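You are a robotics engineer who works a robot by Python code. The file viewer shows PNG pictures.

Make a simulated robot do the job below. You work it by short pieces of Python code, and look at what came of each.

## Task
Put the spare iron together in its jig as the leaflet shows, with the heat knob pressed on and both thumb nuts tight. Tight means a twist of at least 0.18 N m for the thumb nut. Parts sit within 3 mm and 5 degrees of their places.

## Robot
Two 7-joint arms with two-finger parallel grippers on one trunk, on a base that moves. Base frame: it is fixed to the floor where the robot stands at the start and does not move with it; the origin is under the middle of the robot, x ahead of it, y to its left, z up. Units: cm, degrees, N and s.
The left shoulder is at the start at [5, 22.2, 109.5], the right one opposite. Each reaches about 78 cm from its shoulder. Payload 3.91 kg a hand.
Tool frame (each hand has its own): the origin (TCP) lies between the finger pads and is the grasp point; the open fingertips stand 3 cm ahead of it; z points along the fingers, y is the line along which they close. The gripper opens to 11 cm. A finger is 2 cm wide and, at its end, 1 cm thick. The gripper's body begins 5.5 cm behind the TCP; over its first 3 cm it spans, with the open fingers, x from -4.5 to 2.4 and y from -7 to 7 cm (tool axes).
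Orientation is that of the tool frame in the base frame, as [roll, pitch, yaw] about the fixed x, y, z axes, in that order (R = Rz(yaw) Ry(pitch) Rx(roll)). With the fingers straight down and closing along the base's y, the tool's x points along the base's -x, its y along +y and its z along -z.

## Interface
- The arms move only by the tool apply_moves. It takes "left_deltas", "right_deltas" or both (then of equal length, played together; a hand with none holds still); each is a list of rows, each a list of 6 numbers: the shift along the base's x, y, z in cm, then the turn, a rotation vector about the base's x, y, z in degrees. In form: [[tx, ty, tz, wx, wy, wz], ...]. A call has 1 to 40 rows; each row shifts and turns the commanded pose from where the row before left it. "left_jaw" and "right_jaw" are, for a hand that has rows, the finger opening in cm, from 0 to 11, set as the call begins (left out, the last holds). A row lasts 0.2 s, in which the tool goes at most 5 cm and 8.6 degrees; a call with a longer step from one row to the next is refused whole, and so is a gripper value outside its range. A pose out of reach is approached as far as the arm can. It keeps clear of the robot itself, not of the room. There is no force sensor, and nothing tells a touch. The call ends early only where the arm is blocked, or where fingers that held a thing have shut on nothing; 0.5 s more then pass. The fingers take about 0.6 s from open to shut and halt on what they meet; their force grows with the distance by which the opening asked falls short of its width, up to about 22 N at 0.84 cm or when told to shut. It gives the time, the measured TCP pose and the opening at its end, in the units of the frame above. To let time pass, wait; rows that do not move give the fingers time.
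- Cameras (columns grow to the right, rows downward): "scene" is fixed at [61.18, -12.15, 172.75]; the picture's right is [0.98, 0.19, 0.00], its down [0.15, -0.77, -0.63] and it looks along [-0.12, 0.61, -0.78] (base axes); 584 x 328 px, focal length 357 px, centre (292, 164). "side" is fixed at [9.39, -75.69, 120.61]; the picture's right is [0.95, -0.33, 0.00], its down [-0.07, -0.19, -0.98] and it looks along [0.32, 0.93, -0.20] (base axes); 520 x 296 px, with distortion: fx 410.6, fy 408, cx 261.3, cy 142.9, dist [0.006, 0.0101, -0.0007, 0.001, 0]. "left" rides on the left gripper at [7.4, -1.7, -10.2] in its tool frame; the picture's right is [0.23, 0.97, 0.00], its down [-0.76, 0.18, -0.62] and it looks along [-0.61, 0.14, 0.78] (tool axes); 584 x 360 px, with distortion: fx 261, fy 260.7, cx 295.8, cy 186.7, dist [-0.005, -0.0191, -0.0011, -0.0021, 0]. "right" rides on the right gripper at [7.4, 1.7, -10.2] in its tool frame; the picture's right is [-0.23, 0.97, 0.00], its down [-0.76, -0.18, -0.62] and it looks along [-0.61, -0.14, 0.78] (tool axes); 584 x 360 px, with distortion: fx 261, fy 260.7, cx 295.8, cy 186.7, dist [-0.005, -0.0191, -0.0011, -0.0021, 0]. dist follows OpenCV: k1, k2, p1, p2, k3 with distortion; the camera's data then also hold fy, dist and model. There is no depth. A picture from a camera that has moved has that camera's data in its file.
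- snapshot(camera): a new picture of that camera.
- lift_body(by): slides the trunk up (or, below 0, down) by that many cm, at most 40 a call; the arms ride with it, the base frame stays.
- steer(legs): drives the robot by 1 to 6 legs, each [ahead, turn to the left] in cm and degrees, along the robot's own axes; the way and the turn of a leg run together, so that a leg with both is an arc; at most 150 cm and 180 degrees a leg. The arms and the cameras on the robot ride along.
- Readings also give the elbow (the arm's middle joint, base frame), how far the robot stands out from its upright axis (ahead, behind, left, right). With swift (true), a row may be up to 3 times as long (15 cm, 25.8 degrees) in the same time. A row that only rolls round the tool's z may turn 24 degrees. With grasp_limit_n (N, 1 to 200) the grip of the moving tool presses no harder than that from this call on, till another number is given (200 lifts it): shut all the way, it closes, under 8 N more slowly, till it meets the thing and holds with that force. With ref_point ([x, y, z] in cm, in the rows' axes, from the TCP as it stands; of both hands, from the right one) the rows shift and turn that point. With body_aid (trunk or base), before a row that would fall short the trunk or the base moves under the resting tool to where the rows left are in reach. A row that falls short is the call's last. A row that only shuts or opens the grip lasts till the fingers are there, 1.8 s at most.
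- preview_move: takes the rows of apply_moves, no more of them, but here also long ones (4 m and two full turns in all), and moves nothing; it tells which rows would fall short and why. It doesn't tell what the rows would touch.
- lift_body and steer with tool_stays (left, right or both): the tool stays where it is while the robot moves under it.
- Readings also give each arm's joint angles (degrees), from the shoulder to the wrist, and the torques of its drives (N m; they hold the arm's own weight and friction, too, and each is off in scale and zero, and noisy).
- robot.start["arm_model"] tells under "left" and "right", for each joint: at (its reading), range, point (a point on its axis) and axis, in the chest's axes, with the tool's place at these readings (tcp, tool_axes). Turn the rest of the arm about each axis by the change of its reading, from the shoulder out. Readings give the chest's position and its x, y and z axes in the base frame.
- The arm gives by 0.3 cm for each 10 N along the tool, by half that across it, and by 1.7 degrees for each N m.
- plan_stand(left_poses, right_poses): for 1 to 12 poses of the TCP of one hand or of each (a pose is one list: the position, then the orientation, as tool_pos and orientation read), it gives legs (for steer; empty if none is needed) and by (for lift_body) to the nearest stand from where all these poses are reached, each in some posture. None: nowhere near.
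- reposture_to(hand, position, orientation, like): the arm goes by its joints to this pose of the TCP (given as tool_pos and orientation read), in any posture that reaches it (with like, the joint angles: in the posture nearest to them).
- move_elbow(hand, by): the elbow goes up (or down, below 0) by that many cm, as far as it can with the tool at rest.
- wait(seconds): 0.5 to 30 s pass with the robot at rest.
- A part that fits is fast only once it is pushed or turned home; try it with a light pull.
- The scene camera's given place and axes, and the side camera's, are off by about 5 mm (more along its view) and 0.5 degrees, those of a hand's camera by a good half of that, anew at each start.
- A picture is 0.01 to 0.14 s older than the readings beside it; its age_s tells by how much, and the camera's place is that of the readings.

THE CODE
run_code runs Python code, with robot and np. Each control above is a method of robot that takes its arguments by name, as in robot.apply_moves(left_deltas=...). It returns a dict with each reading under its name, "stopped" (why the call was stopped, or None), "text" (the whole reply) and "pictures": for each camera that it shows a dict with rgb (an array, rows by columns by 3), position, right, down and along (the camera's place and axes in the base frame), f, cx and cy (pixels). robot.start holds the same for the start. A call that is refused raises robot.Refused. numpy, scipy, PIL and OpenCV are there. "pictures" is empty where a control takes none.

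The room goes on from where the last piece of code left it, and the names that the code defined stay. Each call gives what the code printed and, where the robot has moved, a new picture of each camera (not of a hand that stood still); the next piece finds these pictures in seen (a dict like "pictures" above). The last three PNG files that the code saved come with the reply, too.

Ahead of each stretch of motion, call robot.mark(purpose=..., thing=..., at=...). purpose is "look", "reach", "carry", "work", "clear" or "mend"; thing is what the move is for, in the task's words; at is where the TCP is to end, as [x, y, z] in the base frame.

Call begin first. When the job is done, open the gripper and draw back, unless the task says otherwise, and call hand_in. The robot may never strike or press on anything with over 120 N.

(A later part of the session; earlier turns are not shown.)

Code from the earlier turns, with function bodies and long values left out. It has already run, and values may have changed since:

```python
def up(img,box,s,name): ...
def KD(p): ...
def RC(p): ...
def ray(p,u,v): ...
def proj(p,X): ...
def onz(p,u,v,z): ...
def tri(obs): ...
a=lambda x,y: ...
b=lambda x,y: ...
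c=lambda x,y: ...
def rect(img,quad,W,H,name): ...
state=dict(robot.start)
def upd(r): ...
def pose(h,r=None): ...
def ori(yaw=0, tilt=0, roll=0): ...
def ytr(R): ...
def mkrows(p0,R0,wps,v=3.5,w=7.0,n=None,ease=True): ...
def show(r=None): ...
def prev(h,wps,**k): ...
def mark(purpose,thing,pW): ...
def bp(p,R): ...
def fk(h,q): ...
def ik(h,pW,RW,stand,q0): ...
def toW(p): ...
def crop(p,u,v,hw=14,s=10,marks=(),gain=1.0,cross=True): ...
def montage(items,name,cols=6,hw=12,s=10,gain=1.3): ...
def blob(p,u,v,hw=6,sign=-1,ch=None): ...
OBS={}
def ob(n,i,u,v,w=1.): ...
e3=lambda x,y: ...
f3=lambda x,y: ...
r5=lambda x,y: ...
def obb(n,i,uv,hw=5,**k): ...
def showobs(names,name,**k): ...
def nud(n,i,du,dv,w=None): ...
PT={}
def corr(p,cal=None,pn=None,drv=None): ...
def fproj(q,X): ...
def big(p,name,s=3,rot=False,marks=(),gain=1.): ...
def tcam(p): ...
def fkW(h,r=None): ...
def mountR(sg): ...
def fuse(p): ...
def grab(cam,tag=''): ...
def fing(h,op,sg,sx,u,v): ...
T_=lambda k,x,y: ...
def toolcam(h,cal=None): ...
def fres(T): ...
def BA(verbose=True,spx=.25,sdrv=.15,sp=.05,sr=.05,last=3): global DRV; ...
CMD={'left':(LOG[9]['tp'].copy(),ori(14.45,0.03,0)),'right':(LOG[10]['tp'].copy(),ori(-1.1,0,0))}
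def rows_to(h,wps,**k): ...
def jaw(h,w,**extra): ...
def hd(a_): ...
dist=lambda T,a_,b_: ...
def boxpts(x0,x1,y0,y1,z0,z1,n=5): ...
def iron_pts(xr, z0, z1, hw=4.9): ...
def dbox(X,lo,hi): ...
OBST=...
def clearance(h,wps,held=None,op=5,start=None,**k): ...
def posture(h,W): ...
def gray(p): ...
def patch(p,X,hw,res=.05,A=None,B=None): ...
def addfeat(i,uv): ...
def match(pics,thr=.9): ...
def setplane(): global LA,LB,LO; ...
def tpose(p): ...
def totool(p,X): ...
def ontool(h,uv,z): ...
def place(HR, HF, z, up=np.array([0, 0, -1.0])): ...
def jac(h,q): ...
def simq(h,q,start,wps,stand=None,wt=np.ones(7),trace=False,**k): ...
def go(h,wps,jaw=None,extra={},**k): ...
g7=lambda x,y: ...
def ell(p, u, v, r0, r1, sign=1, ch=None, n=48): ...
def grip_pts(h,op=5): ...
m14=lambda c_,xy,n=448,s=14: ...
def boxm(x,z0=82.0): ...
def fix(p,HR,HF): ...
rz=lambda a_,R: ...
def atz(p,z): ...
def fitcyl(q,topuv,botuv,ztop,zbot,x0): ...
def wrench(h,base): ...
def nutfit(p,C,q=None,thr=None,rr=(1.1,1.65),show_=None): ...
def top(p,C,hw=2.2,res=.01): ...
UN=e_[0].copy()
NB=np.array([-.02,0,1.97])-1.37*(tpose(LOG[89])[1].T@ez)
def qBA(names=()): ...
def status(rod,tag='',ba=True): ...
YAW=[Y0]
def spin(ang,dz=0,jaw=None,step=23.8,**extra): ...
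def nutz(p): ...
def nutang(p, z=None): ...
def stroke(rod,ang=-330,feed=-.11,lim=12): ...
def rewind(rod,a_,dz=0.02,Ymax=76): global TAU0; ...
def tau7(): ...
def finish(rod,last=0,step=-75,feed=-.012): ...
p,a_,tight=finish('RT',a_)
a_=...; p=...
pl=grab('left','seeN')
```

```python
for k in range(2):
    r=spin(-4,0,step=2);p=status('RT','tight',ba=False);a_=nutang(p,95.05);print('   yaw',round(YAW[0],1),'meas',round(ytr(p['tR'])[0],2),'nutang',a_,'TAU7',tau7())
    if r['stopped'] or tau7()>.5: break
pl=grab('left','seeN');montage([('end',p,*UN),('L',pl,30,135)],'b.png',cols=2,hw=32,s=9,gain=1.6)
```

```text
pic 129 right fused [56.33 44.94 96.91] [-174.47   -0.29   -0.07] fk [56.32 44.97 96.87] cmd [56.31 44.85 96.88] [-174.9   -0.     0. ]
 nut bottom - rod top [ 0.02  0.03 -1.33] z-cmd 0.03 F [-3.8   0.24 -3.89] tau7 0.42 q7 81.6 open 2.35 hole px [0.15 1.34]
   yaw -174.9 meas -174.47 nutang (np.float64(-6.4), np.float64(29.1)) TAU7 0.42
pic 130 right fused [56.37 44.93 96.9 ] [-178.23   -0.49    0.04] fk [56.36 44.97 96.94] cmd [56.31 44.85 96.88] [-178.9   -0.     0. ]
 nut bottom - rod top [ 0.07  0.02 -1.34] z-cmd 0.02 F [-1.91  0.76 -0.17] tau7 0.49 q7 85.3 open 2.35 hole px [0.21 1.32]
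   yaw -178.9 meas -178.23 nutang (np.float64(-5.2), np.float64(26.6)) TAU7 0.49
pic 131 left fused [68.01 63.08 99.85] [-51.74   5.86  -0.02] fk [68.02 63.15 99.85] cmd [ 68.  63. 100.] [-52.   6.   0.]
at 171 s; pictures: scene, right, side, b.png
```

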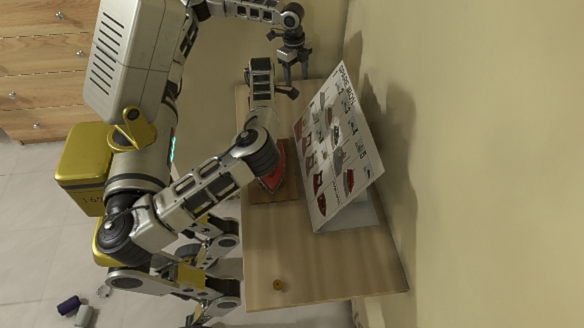

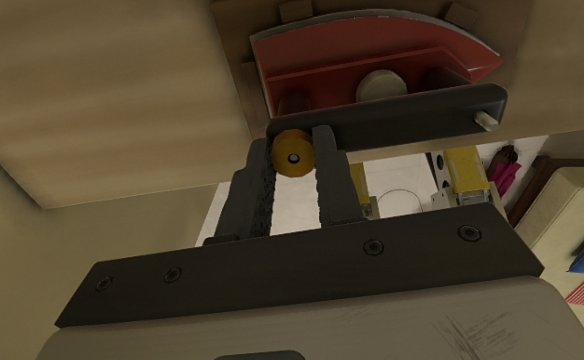

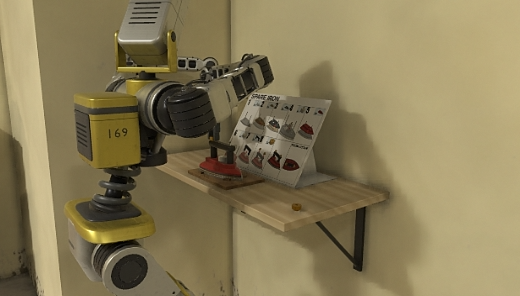

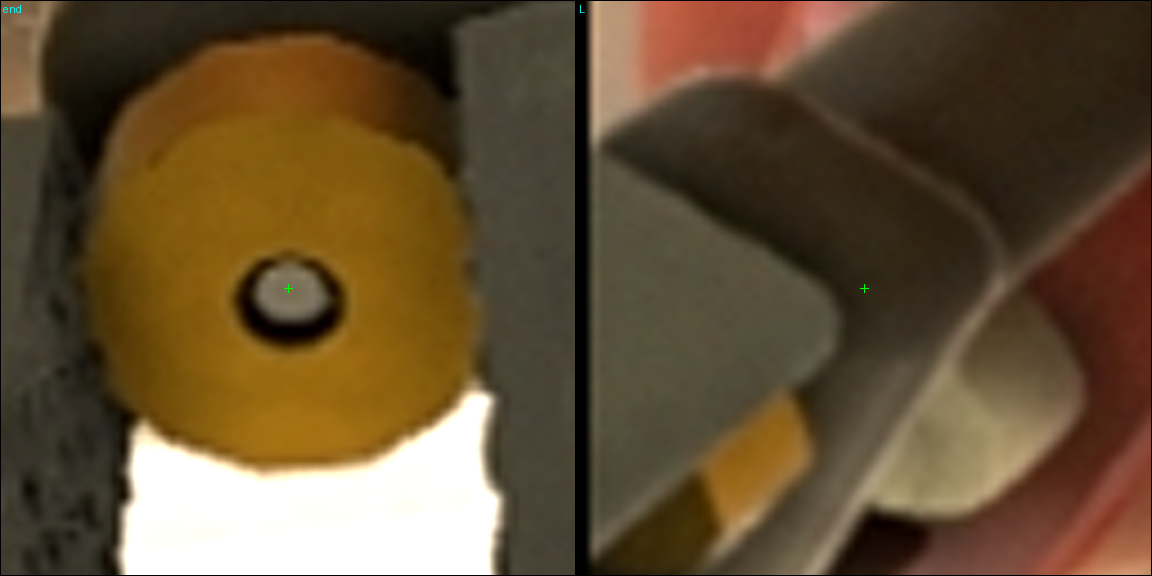

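```python
mark('clear','thumb nut',CMD['right'][0]+[0,0,3.5])
jaw('right',3.8);print('tau7 free',tau7())
p=status('RT','relN1');print(nutang(p,95.05))
GN=atz(PT['nut2'],85.28);RN=ori(-52)
W=[(CMD['right'][0]+[0,0,3.2],ori(-176)),([56,30,100.5],ori(-128)),([55,6,94],ori(-70)),(GN+[0,0,2.2],RN)]
clearance('right',W,op=3.8,w=8.3);r=prev('right',W,w=8.3)
mark('reach','thumb nut',GN)
go('right',W,w=8.3);show()
pr=grab('right','hoverN2');i=pr['i'];q=corr(pr);uv=fproj(q,PT['nut2'])[0];e_=ell(pr,*blob(pr,*uv,10),2.5,8);print(uv,e_)
pl=grab('left','seeN');print('NUTZ',nutz(pl))
montage([('N',pr,*uv),('L',pl,60,120)],'a.png',cols=2,hw=62,s=6,gain=1.4)
```

```text
opening 3.74 None
tau7 free 0.06
pic 132 right fused [56.31 44.93 96.9 ] [-178.74   -0.43   -0.05] fk [56.33 44.97 96.9 ] cmd [56.31 44.85 96.88] [-178.9   -0.     0. ]
 nut bottom - rod top [ 0.01  0.01 -1.34] z-cmd 0.02 F [-4.85  0.5   1.4 ] tau7 0.06 q7 85.8 open 3.74 hole px [0.28 0.35]
(np.float64(-3.3), np.float64(27.9))
18 rows {'leaf': (12.3, 0), 'wallB': (20.9, 3), 'wallL': (31.1, 1), 'rodF': (2.6, 6), 'rodR': (0.0, 0), 'red': (7.2, 0), 'handle': (1.3, 0), 'jig': (9.9, 0), 'other': (7.4, 0)}
every row is in reach
t 176.1 stopped None
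left [68.   62.99 99.89] [-51.8   5.9  -0.2] open 6.54 elbow [ 39.53  74.14 120.06] 
   q [-43.2, 118.2, 44.3, 92.6, 113.0, -81.6, -29.2] tau [10.7, 6.61, 5.43, -2.09, 0.04, 0.01, 0.0]
right [54.62  0.85 87.44] [-51.7  -0.7  -0.2] open 3.74 elbow [ 38.39 -22.92 108.91] 
   q [86.2, 69.2, -92.9, 129.7, -94.6, 85.8, -68.8] tau [8.67, 0.54, 6.73, 0.37, 0.0, 0.02, 0.17]
pic 133 right fused [54.62  0.83 87.39] [-51.68  -0.68  -0.3 ] fk [54.63  0.87 87.47] cmd [54.74  0.77 87.48] [-52.  -0.   0.]
[295.12 140.51] (array([294.88, 139.43]), (9.8, 10.9))
pic 134 left fused [67.99 63.06 99.89] [-51.73   5.87  -0.03] fk [68.02 63.1  99.95] cmd [ 68.  63. 100.] [-52.   6.   0.]
NUTZ 94.0
at 176 s; pictures: scene, right, side, a.png
```

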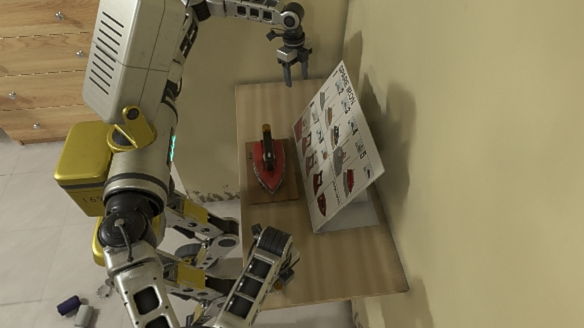

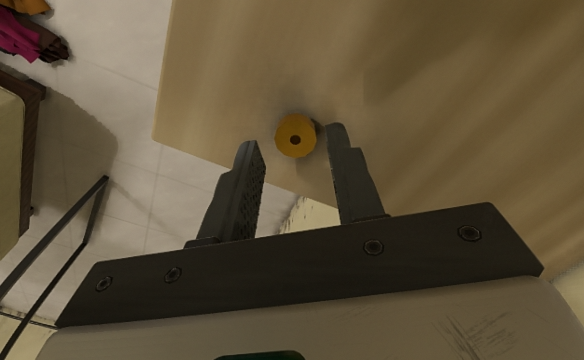

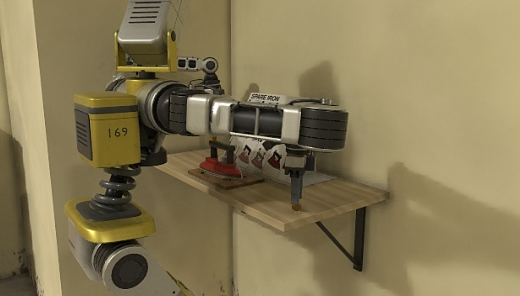

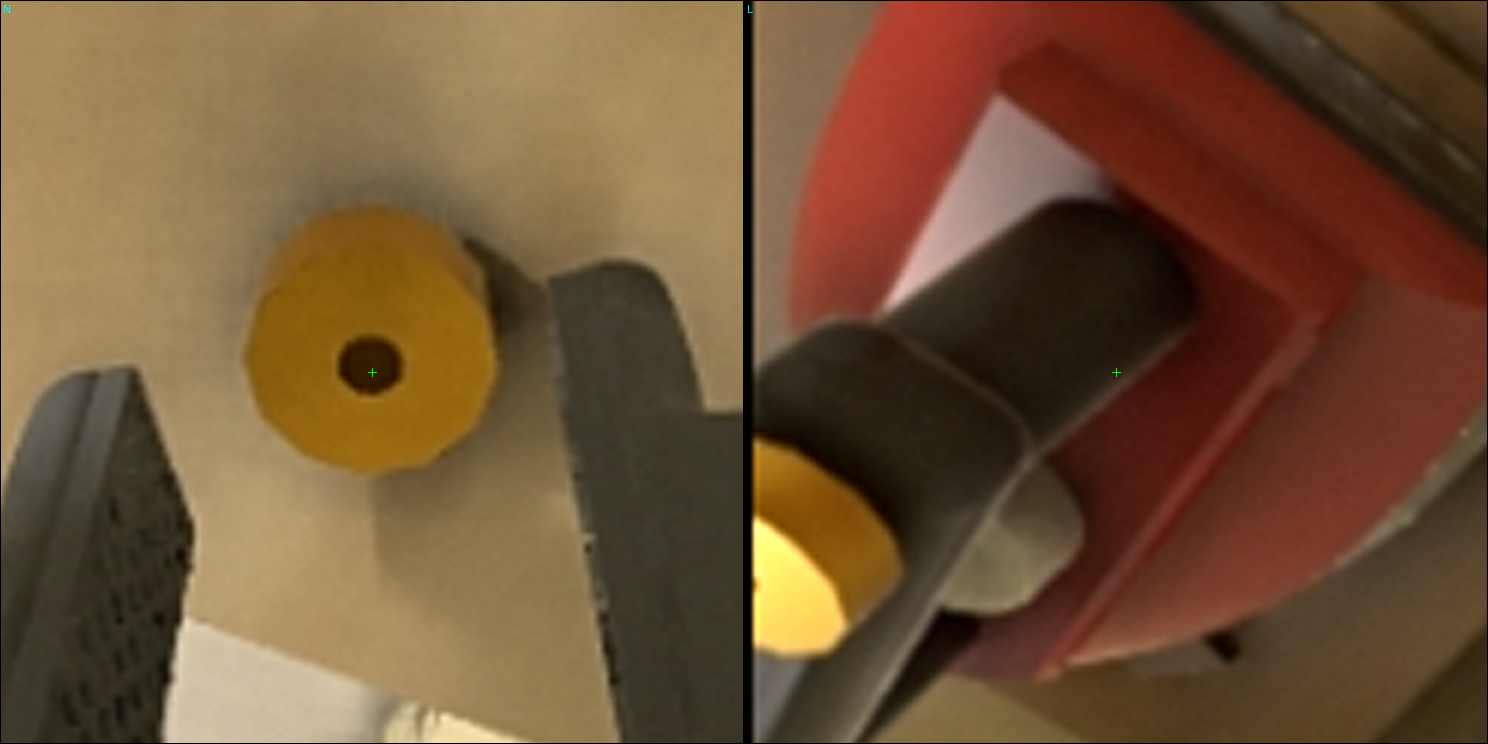

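```python
ob('nut2',133,*e_[0])
print({i:np.round(v[:2],1).tolist() for i,v in OBS['nut2'].items()})
qBA(['nut2','FT','RT'])
t,R=tpose(pr); e=PT['nut2']-(t+R@[0,0,1.98]); print('t',t,ytr(R),'e',e)
try:
    print('nutfit',nutfit(pr,PT['nut2']))
except Exception as ex: print(ex)
print(ytr(RN))
big(pr,'a.png')
```

```text
{0: [277.2, 283.7], 2: [122.8, 147.1], 4: [257.0, 29.5], 6: [108.8, 92.6], 49: [325.4, 220.8], 76: [98.1, 157.2], 78: [58.7, 193.3], 79: [58.6, 193.4], 87: [31.7, 121.6], 133: [294.9, 139.4]}
133 right rms 0.05 [ 0.03 -0.03  0.02 -0.   -0.   -0.  ] []
nut2 [54.73  0.78 83.35] +- [0.03 0.04 0.06]
FT [56.23 34.52 94.9 ] +- [0.02 0.02 0.06]
RT [56.3  44.92 94.9 ] +- [0.01 0.01 0.05]
t [54.65  0.8  87.41] [-51.68  -0.68  -0.3 ] e [ 0.1  -0.03 -2.08]
nutfit [(10, np.float64(24.74), array([-0.01,  0.03,  1.25, 36.18])), (12, np.float64(22.96), array([0.  , 0.02, 1.26, 6.87])), (14, np.float64(23.38), array([-0.  ,  0.02,  1.26, 12.9 ])), (16, np.float64(23.53), array([-0.  ,  0.03,  1.26, 14.98]))]
[-52.  -0.   0.]
at 176 s; pictures: a.png
```

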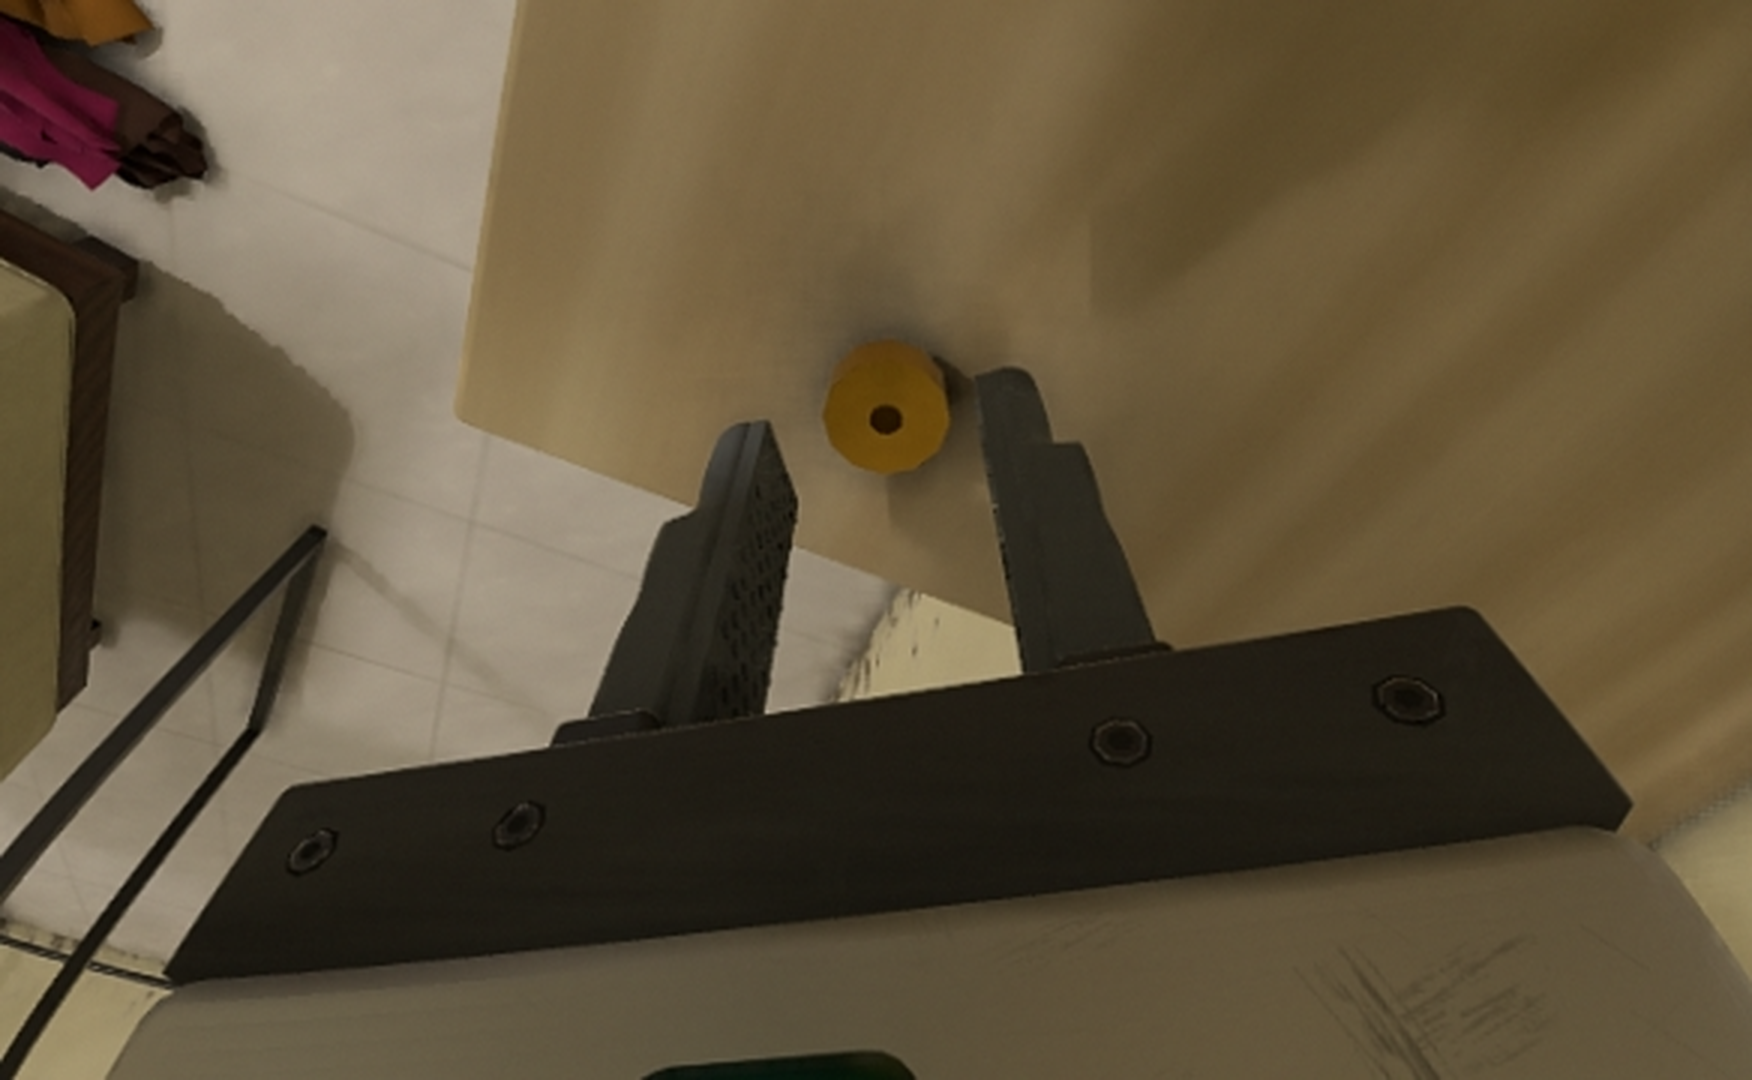

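```python
tg=CMD['right'][0]+e
mark('reach','thumb nut',tg)
go('right',[(tg,RN)],v=1.2)
p=grab('right','nut2 pre')
h_=ell(p,*blob(p,*UN,10,ch=[1,0,-1]),3,9,ch=[1,0,-1])[0]
o_=ontool('right',h_,1.97);print(h_,o_,tpose(p)[0],ytr(tpose(p)[1]),nutang(p,83.34))
if abs(o_[0]+.02)<.08 and abs(o_[1])<.12:
    jaw('right',0,grasp_limit_n=12)
    p=grab('right','nut2 grip')
    h_=ell(p,*blob(p,*UN,10,ch=[1,0,-1]),3,9,ch=[1,0,-1])[0]
    print(h_,ontool('right',h_,1.97),tpose(p)[0],ytr(tpose(p)[1]),nutang(p,83.34))
```

```text
pic 135 right fused [54.81  0.77 85.33] [-51.84  -0.5   -0.19] fk [54.81  0.79 85.41] cmd [54.84  0.73 85.4 ] [-52.  -0.   0.]
[291.69 155.06] [ 0.1  -0.05  1.97] [54.81  0.77 85.33] [-51.84  -0.5   -0.19] (np.float64(-0.2), np.float64(8.0))
at 177 s; pictures: scene, right, side
```

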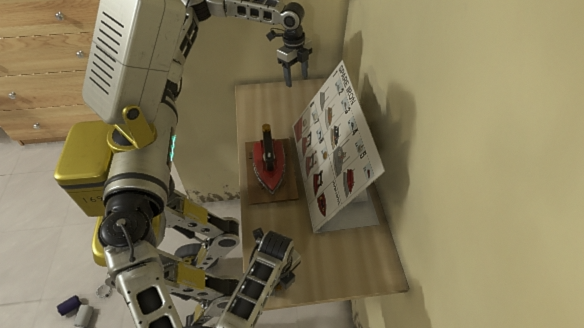

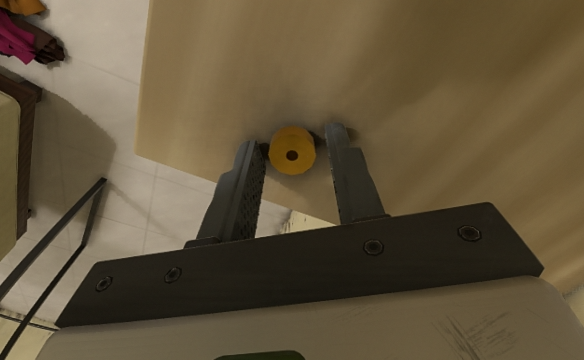

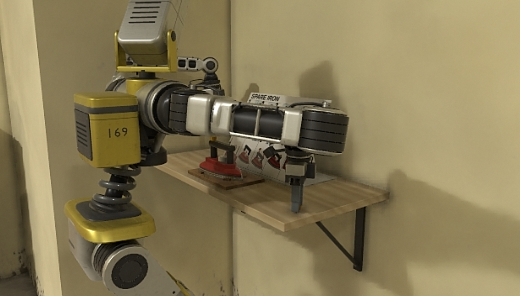

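```python
t,R=tpose(p)
d=R@np.array([0.1,-0.04,0]);d[2]=0
tg=CMD['right'][0]+d
mark('reach','thumb nut',tg)
r=go('right',[(tg,RN)],jaw=0,extra=dict(grasp_limit_n=12),n=1)
print(state['right_opening'])
p=grab('right','nut2 grip')
h_=ell(p,*blob(p,*UN,10,ch=[1,0,-1]),3,9,ch=[1,0,-1])[0]
print(h_,ontool('right',h_,1.97),tpose(p)[0],ytr(tpose(p)[1]),nutang(p,83.34),state['right_opening'])
```

```text
2.45
pic 136 right fused [54.67  0.83 85.37] [-51.78  -0.53  -0.21] fk [54.69  0.85 85.38] cmd [54.75  0.79 85.4 ] [-52.  -0.   0.]
[293.08 156.51] [-0.01  0.01  1.97] [54.67  0.83 85.37] [-51.78  -0.53  -0.21] (np.float64(-1.6), np.float64(6.7)) 2.45
at 178 s; pictures: scene, right, side
```

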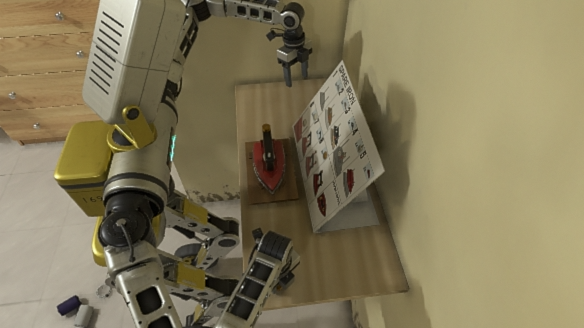

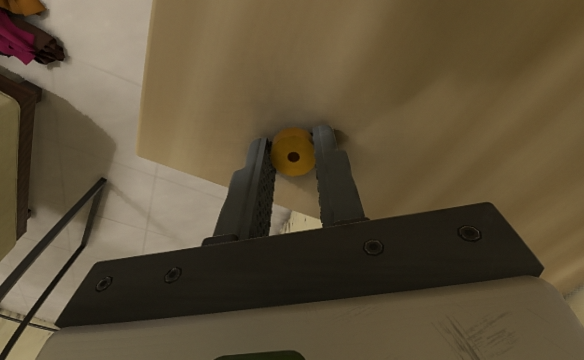

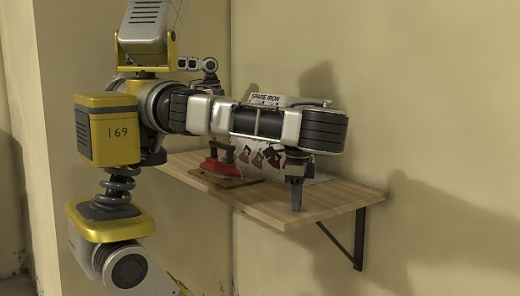

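```python
p0=CMD['right'][0]
for yw in (70,76):
    W=[(p0+[0,0.3,7],ori(-46)),(np.array([56.5,20,101]),ori(25)),(atz(PT['FT'],101.8),ori(yw))]
    o=simq('right',state['right_joint angles'],CMD['right'],W,w=8)
    print(len(o),np.round(o[-1][0]),o[-1][1])
print([j['range'] for j in robot.start['arm_model']['right']['joints']] if 'joints' in robot.start['arm_model']['right'] else robot.start['arm_model']['right'].keys())
```

```text
18 [ 101.   -1.  -79.   92.  -79.  100. -157.] [ 55.85   6.19 115.28]
19 [ 100.   -1.  -79.   92.  -79.  101. -163.] [ 55.88   6.22 115.13]
dict_keys(['at', 'range', 'point', 'axis', 'slides', 'tcp', 'tool_axes'])
at 178 s; pictures: none, as the robot has not moved
```

```python
print(robot.start['arm_model']['right']['range'],state['right_joint angles'])
print(OBST)
clearance('right',W,held=np.array([[0,0,3.34],[1.3,0,3.34],[-1.3,0,3.34]]),op=2.5,w=8)
prev('right',W,w=8)
# sweep check at the rod
S=[(atz(PT['FT'],96.9),ori(y)) for y in range(76,-262,-30)]
clearance('right',S[1:],op=3.8,start=S[0],w=8)
```

```text
[[-66.0, 170.0], [-23.0, 147.0], [-147.0, 147.0], [2.0, 144.0], [-164.0, 164.0], [-115.0, 115.0], [-172.0, 172.0]] [83.4, 68.7, -94.4, 128.9, -98.0, 83.3, -68.6]
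{'rodF': ([55.9, 34.2, 82], [56.5, 34.8, 94.9]), 'rodR': ([55.9, 44.6, 82], [56.6, 45.2, 94.9]), 'red': ([51.3, 28, 84], [61.3, 47.5, 87.7]), 'handle': ([54.9, 33, 87.6], [57.7, 46.4, 93.65]), 'jig': ([48.5, 24.5, 82], [63.5, 50.5, 85])}
19 rows {'leaf': (13.2, 0), 'wallB': (24.4, 16), 'wallL': (42.6, 18), 'rodF': (3.6, 18), 'rodR': (9.5, 18), 'red': (10.5, 14), 'handle': (4.8, 17), 'jig': (13.0, 13), 'other': (18.6, 18)}
every row is in reach
43 rows {'leaf': (11.4, 30), 'wallB': (20.9, 30), 'wallL': (37.4, 18), 'rodF': (0.0, 0), 'rodR': (7.0, 6), 'red': (6.2, 0), 'handle': (0.2, 0), 'jig': (8.9, 0), 'other': (12.8, 21)}
at 178 s; pictures: scene, side
```

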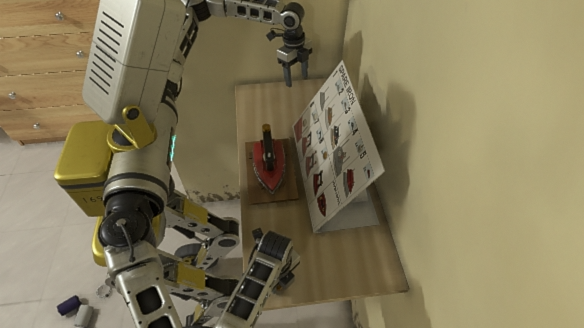

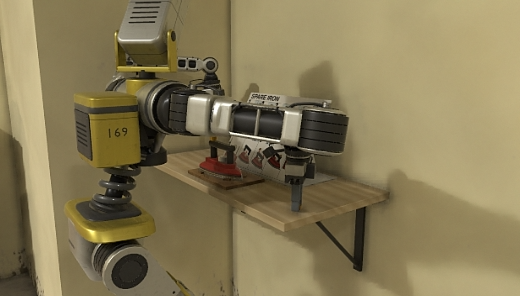

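```python
W=[(p0+[0,0.3,7],ori(-42)),(np.array([56.5,20,101]),ori(25)),(atz(PT['FT'],101.8),ori(74))]
mark('carry','thumb nut',atz(PT['FT'],97.25))
r=go('right',W,w=8)
print(state['right_joint angles'])
pr=grab('right','over front rod')
match([pr['i']]);qBA(['FT','RT'])
t,R=tpose(pr);print(t,ytr(R),'nut bottom - rod',t+R@NB-PT['FT'])
h_=ell(pr,*blob(pr,*UN,10,ch=[1,0,-1]),3,9,ch=[1,0,-1])[0];print(h_,ontool('right',h_,1.97))
uv=fproj(corr(pr),np.array([PT['FT']]));print(uv)
big(pr,'a.png')
```

```text
[100.2, -1.1, -79.1, 91.4, -79.2, 100.4, -160.8]
pic 137 right fused [ 56.18  34.54 101.78] [74.09 -0.21  0.07] fk [ 56.17  34.58 101.81] cmd [ 56.23  34.52 101.8 ] [74. -0.  0.]
137 ['L1', 'L14', 'L18', 'L25', 'L26', 'L27', 'L28', 'L29']
137 right rms 0.1 [ 0.03 -0.02  0.02 -0.01 -0.01  0.01] []
FT [56.23 34.52 94.91] +- [0.02 0.02 0.06]
RT [56.3  44.92 94.9 ] +- [0.01 0.01 0.05]
[ 56.21  34.52 101.8 ] [74.1  -0.22  0.06] nut bottom - rod [-0.02  0.02  3.56]
[293.08 156.5 ] [-0.01  0.    1.97]
[[293.51 119.1 ]]
at 182 s; pictures: scene, right, side, a.png
```

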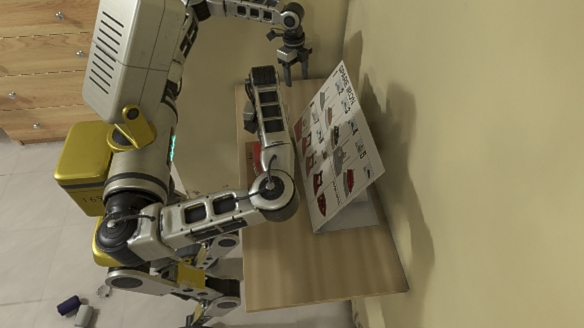

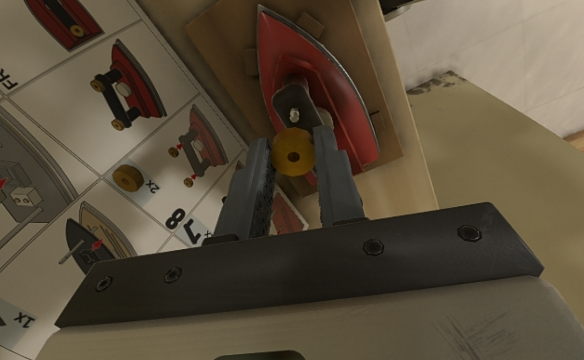

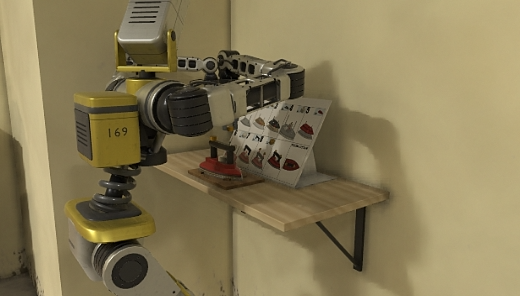

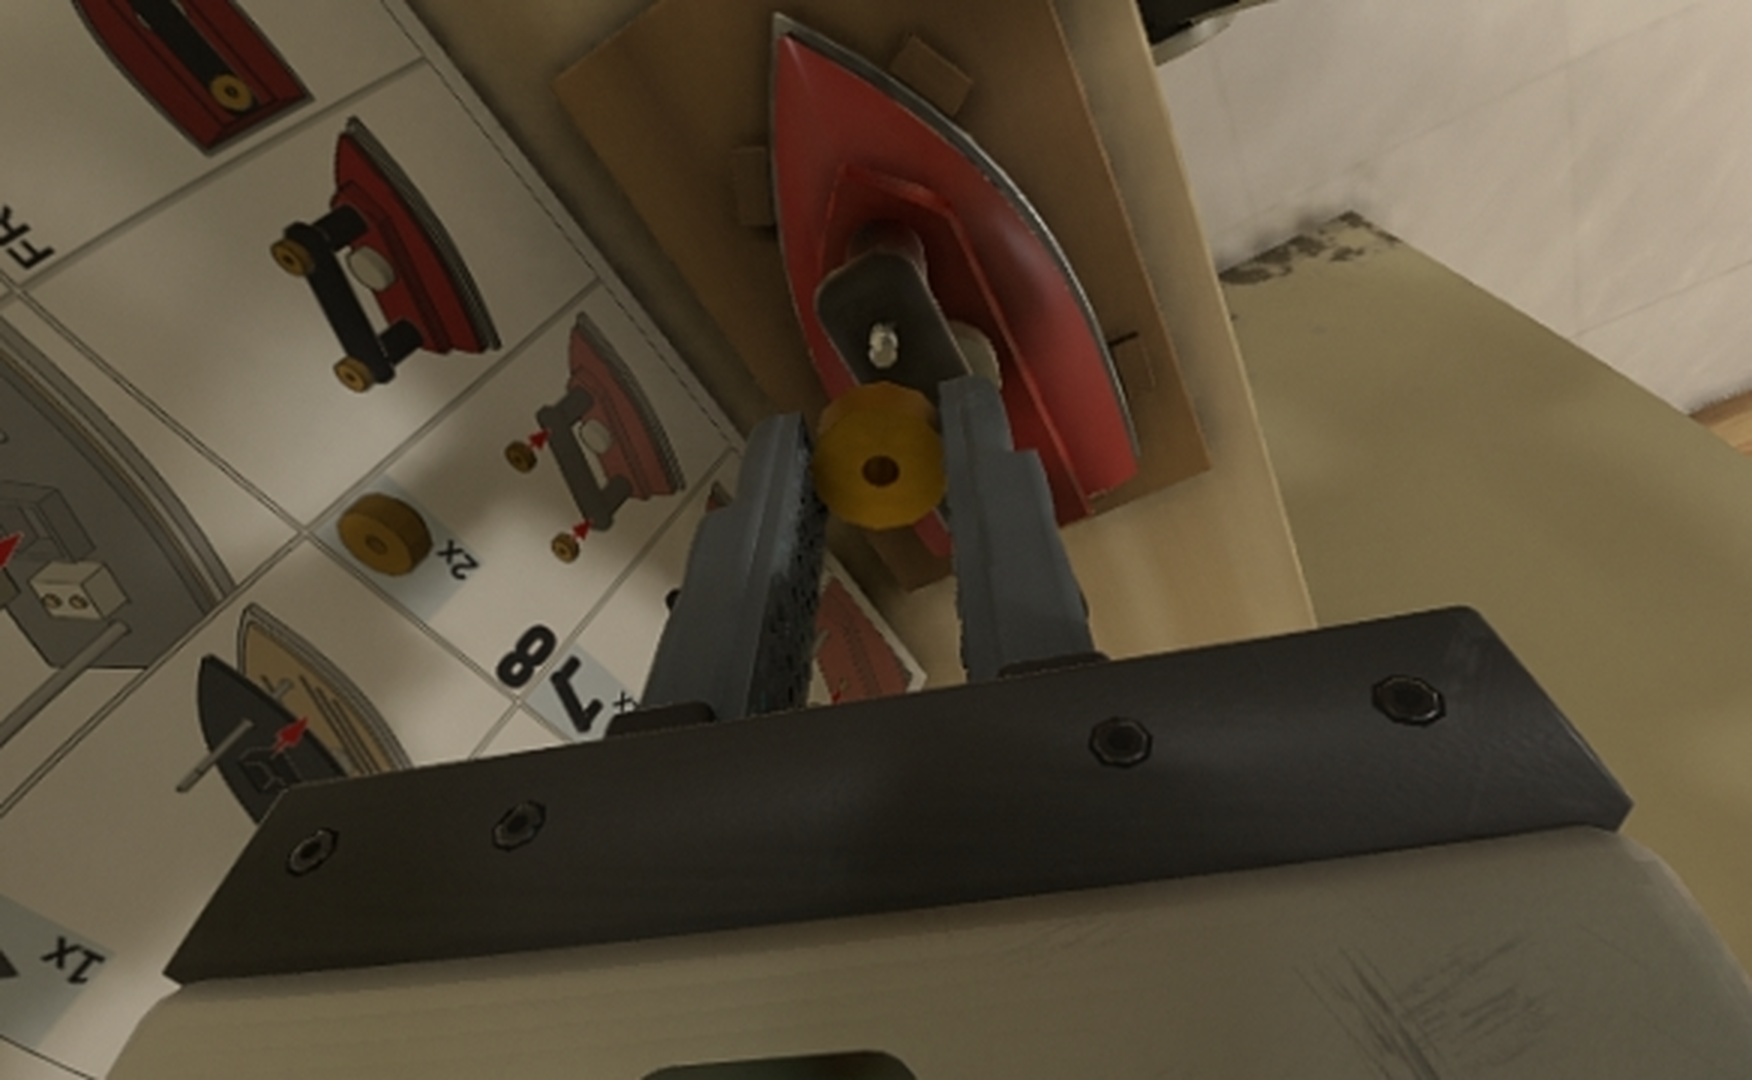

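```python
from PIL import Image,ImageDraw
def zoom(p,u,v,hw,s,name,marks=[],gain=1.5):
    im=np.clip(np.asarray(p['rgb']).astype(float)*gain,0,255).astype(np.uint8);u=int(u);v=int(v)
    I=Image.fromarray(im[v-hw:v+hw,u-hw:u+hw]).resize((2*hw*s,2*hw*s),Image.BICUBIC);D=ImageDraw.Draw(I)
    for m in marks:
        x=(m[0]-(u-hw)+.5)*s;y=(m[1]-(v-hw)+.5)*s;D.ellipse([x-2,y-2,x+2,y+2],fill='cyan')
    I.save(name)
an=np.radians(np.arange(0,360,30))
ring=lambda c,r_:c+np.stack([r_*np.cos(an),r_*np.sin(an),0*an],1)
mk=fproj(corr(pr),np.vstack([[PT['FT']],ring(PT['FT']-[0,0,.15],.3),ring(atz(PT['FT'],93.63),.3)]))
zoom(pr,293,116,20,22,'a.png',mk)
```

```text
at 182 s; pictures: a.png
```

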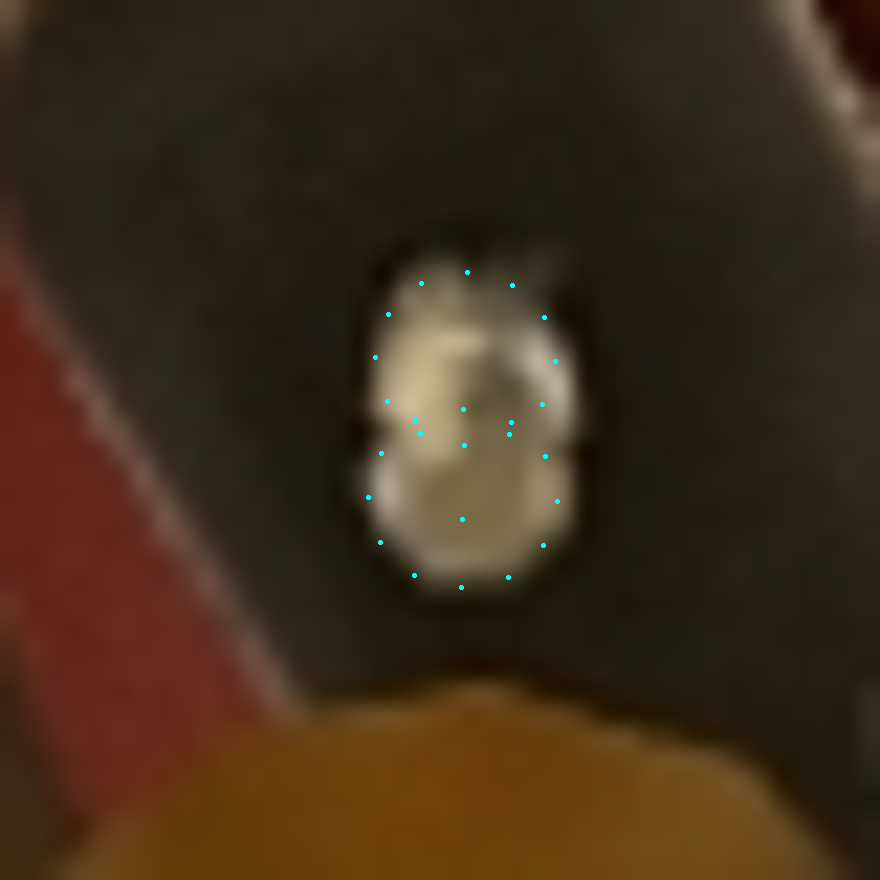

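```python
ob('FT',pr['i'],293.51+.45,119.1-.3);qBA(['FT'])
NB=np.array([-0.02,0,3.34])
t,R=tpose(pr);e=PT['FT']+[0,0,.22]-(t+R@NB);print('e',e)
RY=ori(74)
tg=CMD['right'][0]+e
go('right',[(tg,RY)],v=1.5)
YAW[0]=74;TAU0=np.array(state['right_joint torques'])
p=status('FT','above')
t,R=tpose(p);print(ytr(R))
```

```text
137 right rms 0.1 [ 0.05 -0.02  0.02 -0.01  0.    0.  ] []
FT [56.22 34.52 94.9 ] +- [0.02 0.02 0.06]
e [-0.01 -0.01 -3.33]
pic 138 right fused [56.34 34.54 98.45] [73.95 -0.15  0.11] fk [56.29 34.57 98.51] cmd [56.23 34.51 98.47] [74. -0.  0.]
 nut bottom - rod top [0.06 0.04 0.25] z-cmd 0.02 F [-0. -0. -0.] tau7 0.12 q7 -160.2 open 2.44 hole px [ 0.07 -0.13]
[73.94 -0.13  0.13]
at 183 s; pictures: scene, right, side
```

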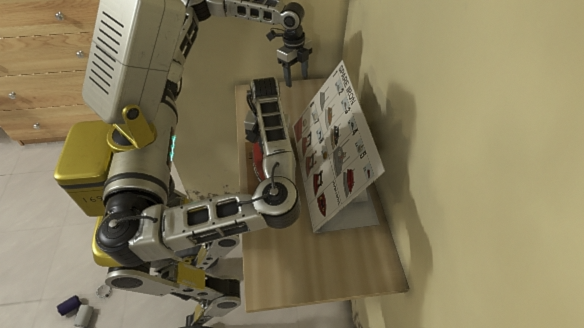

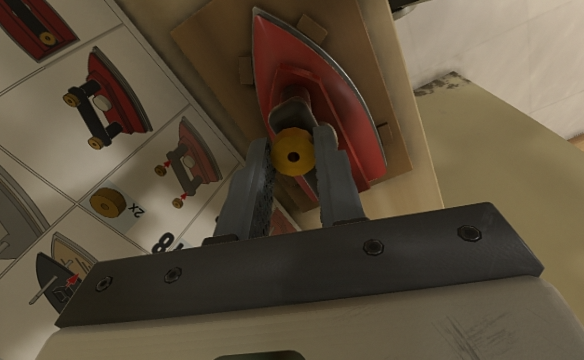

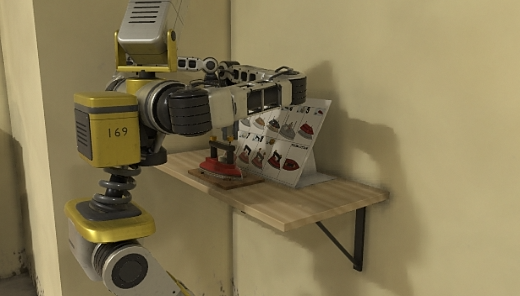

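```python
c=CMD['right'][0]+[-.07,-.035,0]
go('right',[(c-[0,0,.15],RY),(atz(c,97.27),RY)],v=.4)
p=status('FT','on')
print(tpose(p)[0],state['right_joint torques'])
zoom(p,293,153,30,14,'a.png')
```

```text
pic 139 right fused [56.17 34.54 97.45] [73.95 -0.15  0.08] fk [56.17 34.55 97.46] cmd [56.16 34.47 97.27] [74. -0.  0.]
 nut bottom - rod top [-0.04  0.   -0.75] z-cmd 0.23 F [-0.52 -1.74  4.75] tau7 0.09 q7 -159.9 open 2.44 hole px [ 0.12 -0.17]
[56.18 34.51 97.5 ] [11.24, 0.55, 6.2, -0.55, -0.03, -0.25, 0.09]
at 184 s; pictures: scene, right, side, a.png
```

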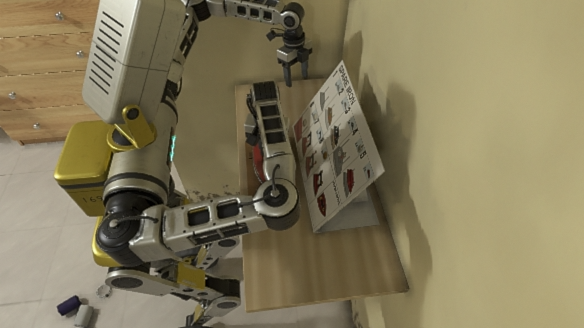

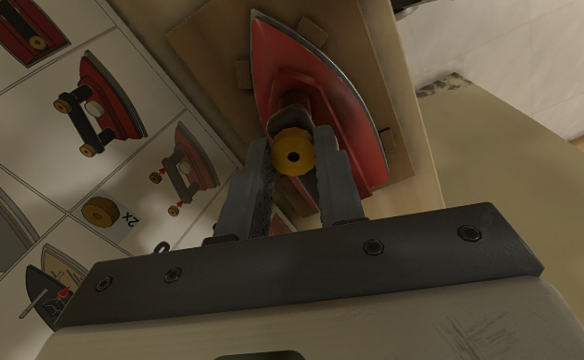

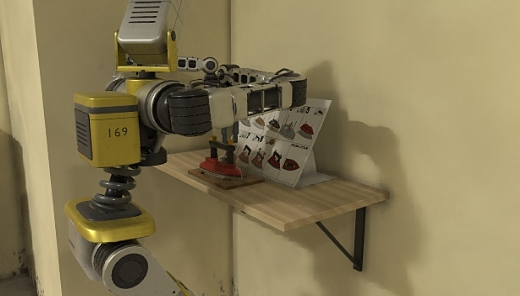

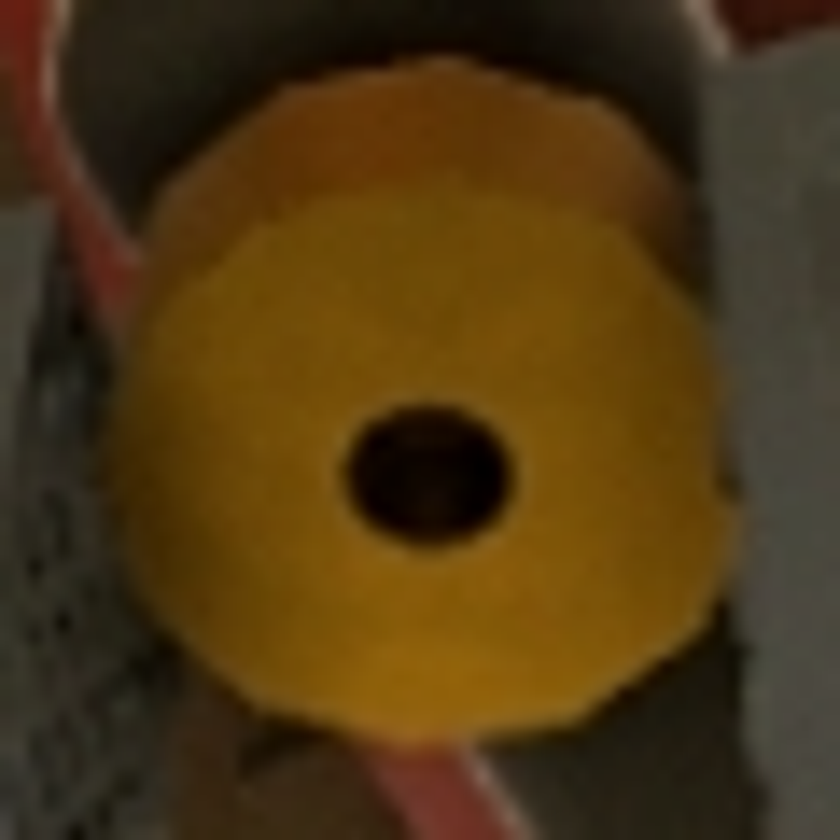

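```python
mark('work','thumb nut',atz(CMD['right'][0],96.88))
r=spin(-325,-.09);p=status('FT','spin1');a_=nutang(p,95.4);print(a_,state['right_joint torques'],state['right_joint angles'])
zoom(p,293,153,30,14,'a.png',gain=2)
```

```text
pic 140 right fused [56.16 34.52 97.3 ] [109.33  -0.14  -0.25] fk [56.15 34.58 97.29] cmd [56.16 34.47 97.18] [109.  -0.   0.]
 nut bottom - rod top [-0.04 -0.01 -0.88] z-cmd 0.18 F [-6.32 -0.76  6.71] tau7 0.11 q7 158.7 open 2.38 hole px [0.08 0.34]
(np.float64(-8.7), np.float64(10.7)) [10.73, 2.0, 5.15, -2.1, -0.08, -0.02, 0.11] [117.3, -1.6, -103.6, 94.5, -63.3, 75.1, 158.7]
at 188 s; pictures: scene, right, side, a.png
```

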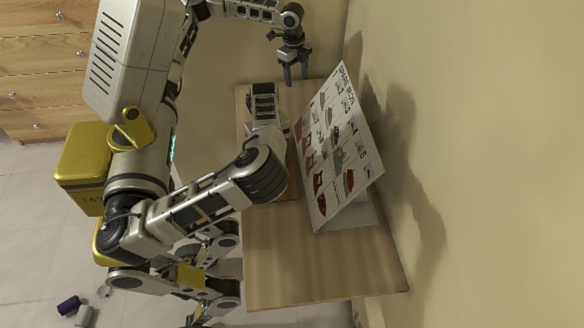

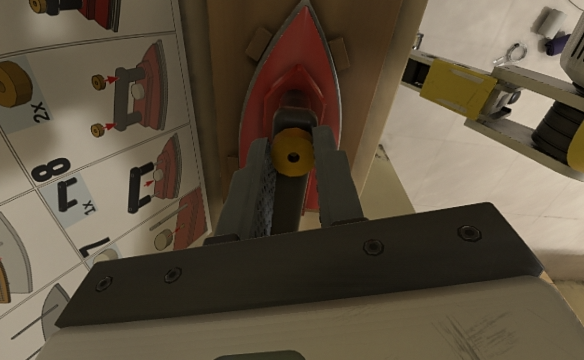

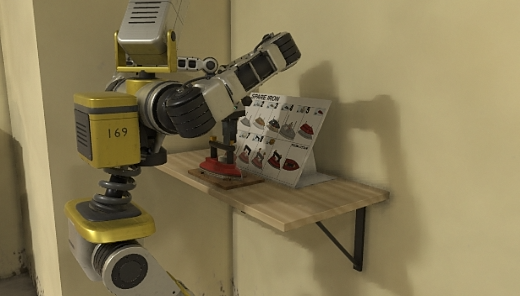

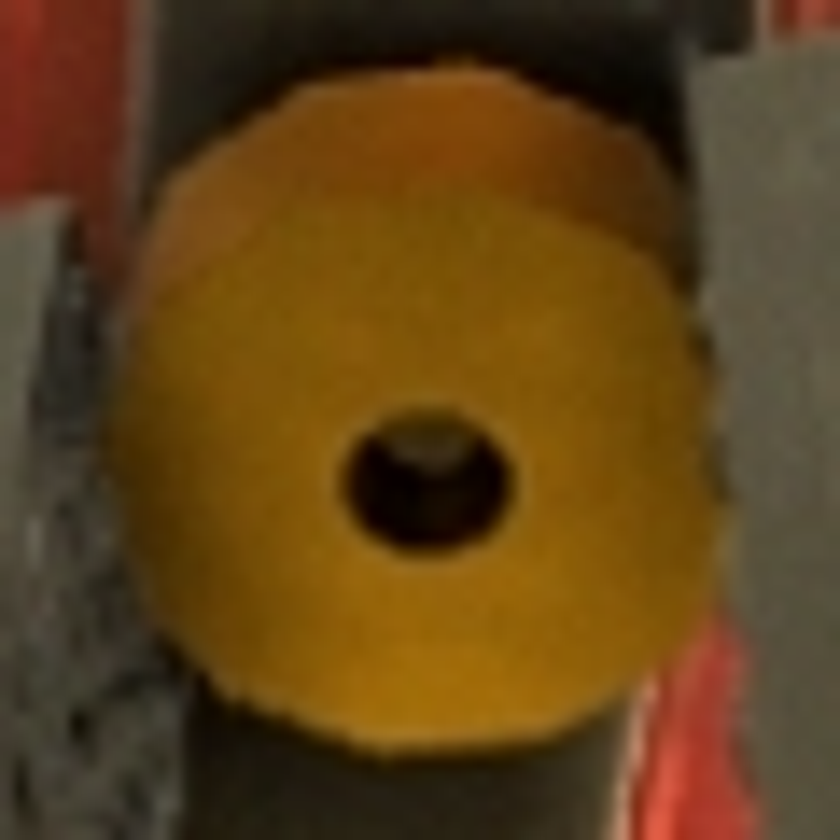

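```python
ps=[p]
p=rewind('FT',a_[0],dz=.01,Ymax=80);ps.append(p)
print(CMD['right'][0],state['right_joint angles'])
b_=nutang(p,95.4)
if abs(b_[0])<8:
    p,a,tight=stroke('FT',-256-YAW[0],-.09);ps.append(p);print(a,tight,CMD['right'][0],state['right_joint angles'])
def strip(ps,name='a.png',gain=2,s=8):
    ims=[Image.fromarray(np.clip(np.asarray(q['rgb'])[123:183,263:323].astype(float)*gain,0,255).astype(np.uint8)).resize((60*s,60*s),Image.BICUBIC) for q in ps]
    c=min(4,len(ims));I=Image.new('RGB',(60*s*c,60*s*((len(ims)+c-1)//c)))
    for k,m in enumerate(ims): I.paste(m,(60*s*(k%c),60*s*(k//c)))
    I.save(name)
strip(ps)
```

```text
opening 3.54 None
pic 141 right fused [56.23 34.53 97.12] [70.5  -0.15 -0.07] fk [56.26 34.52 97.1 ] cmd [56.16 34.47 97.19] [70.3 -0.   0. ]
 nut bottom - rod top [-0.01  0.04 -1.07] z-cmd -0.01 F [-0. -0. -0.] tau7 0.14 q7 -156.3 open 3.54 hole px [-0.03  1.35]
 nutang (np.float64(2.3), np.float64(12.8)) yaw [np.float64(70.30000000000001)]
[56.16 34.47 97.19] [95.6, -0.4, -83.0, 94.2, -83.9, 96.6, -156.3]
opening 2.44 None
pic 142 right fused [56.18 34.61 97.03] [103.91  -0.03  -0.2 ] fk [56.25 34.51 97.03] cmd [56.16 34.47 97.1 ] [104.  -0.   0.]
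 nut bottom - rod top [-0.11  0.16 -1.14] z-cmd 0.0 F [-4.93  1.37  3.3 ] tau7 0.2 q7 164.1 open 2.38 hole px [-0.05  1.26]
 nutang (np.float64(7.6), np.float64(21.6)) tau [11.53, 2.68, 5.39, -1.81, 0.15, 0.01, 0.2]
7.6 False [56.16 34.47 97.1 ] [117.2, -1.6, -103.8, 94.5, -63.3, 74.9, 164.1]
at 196 s; pictures: scene, right, side, a.png
```

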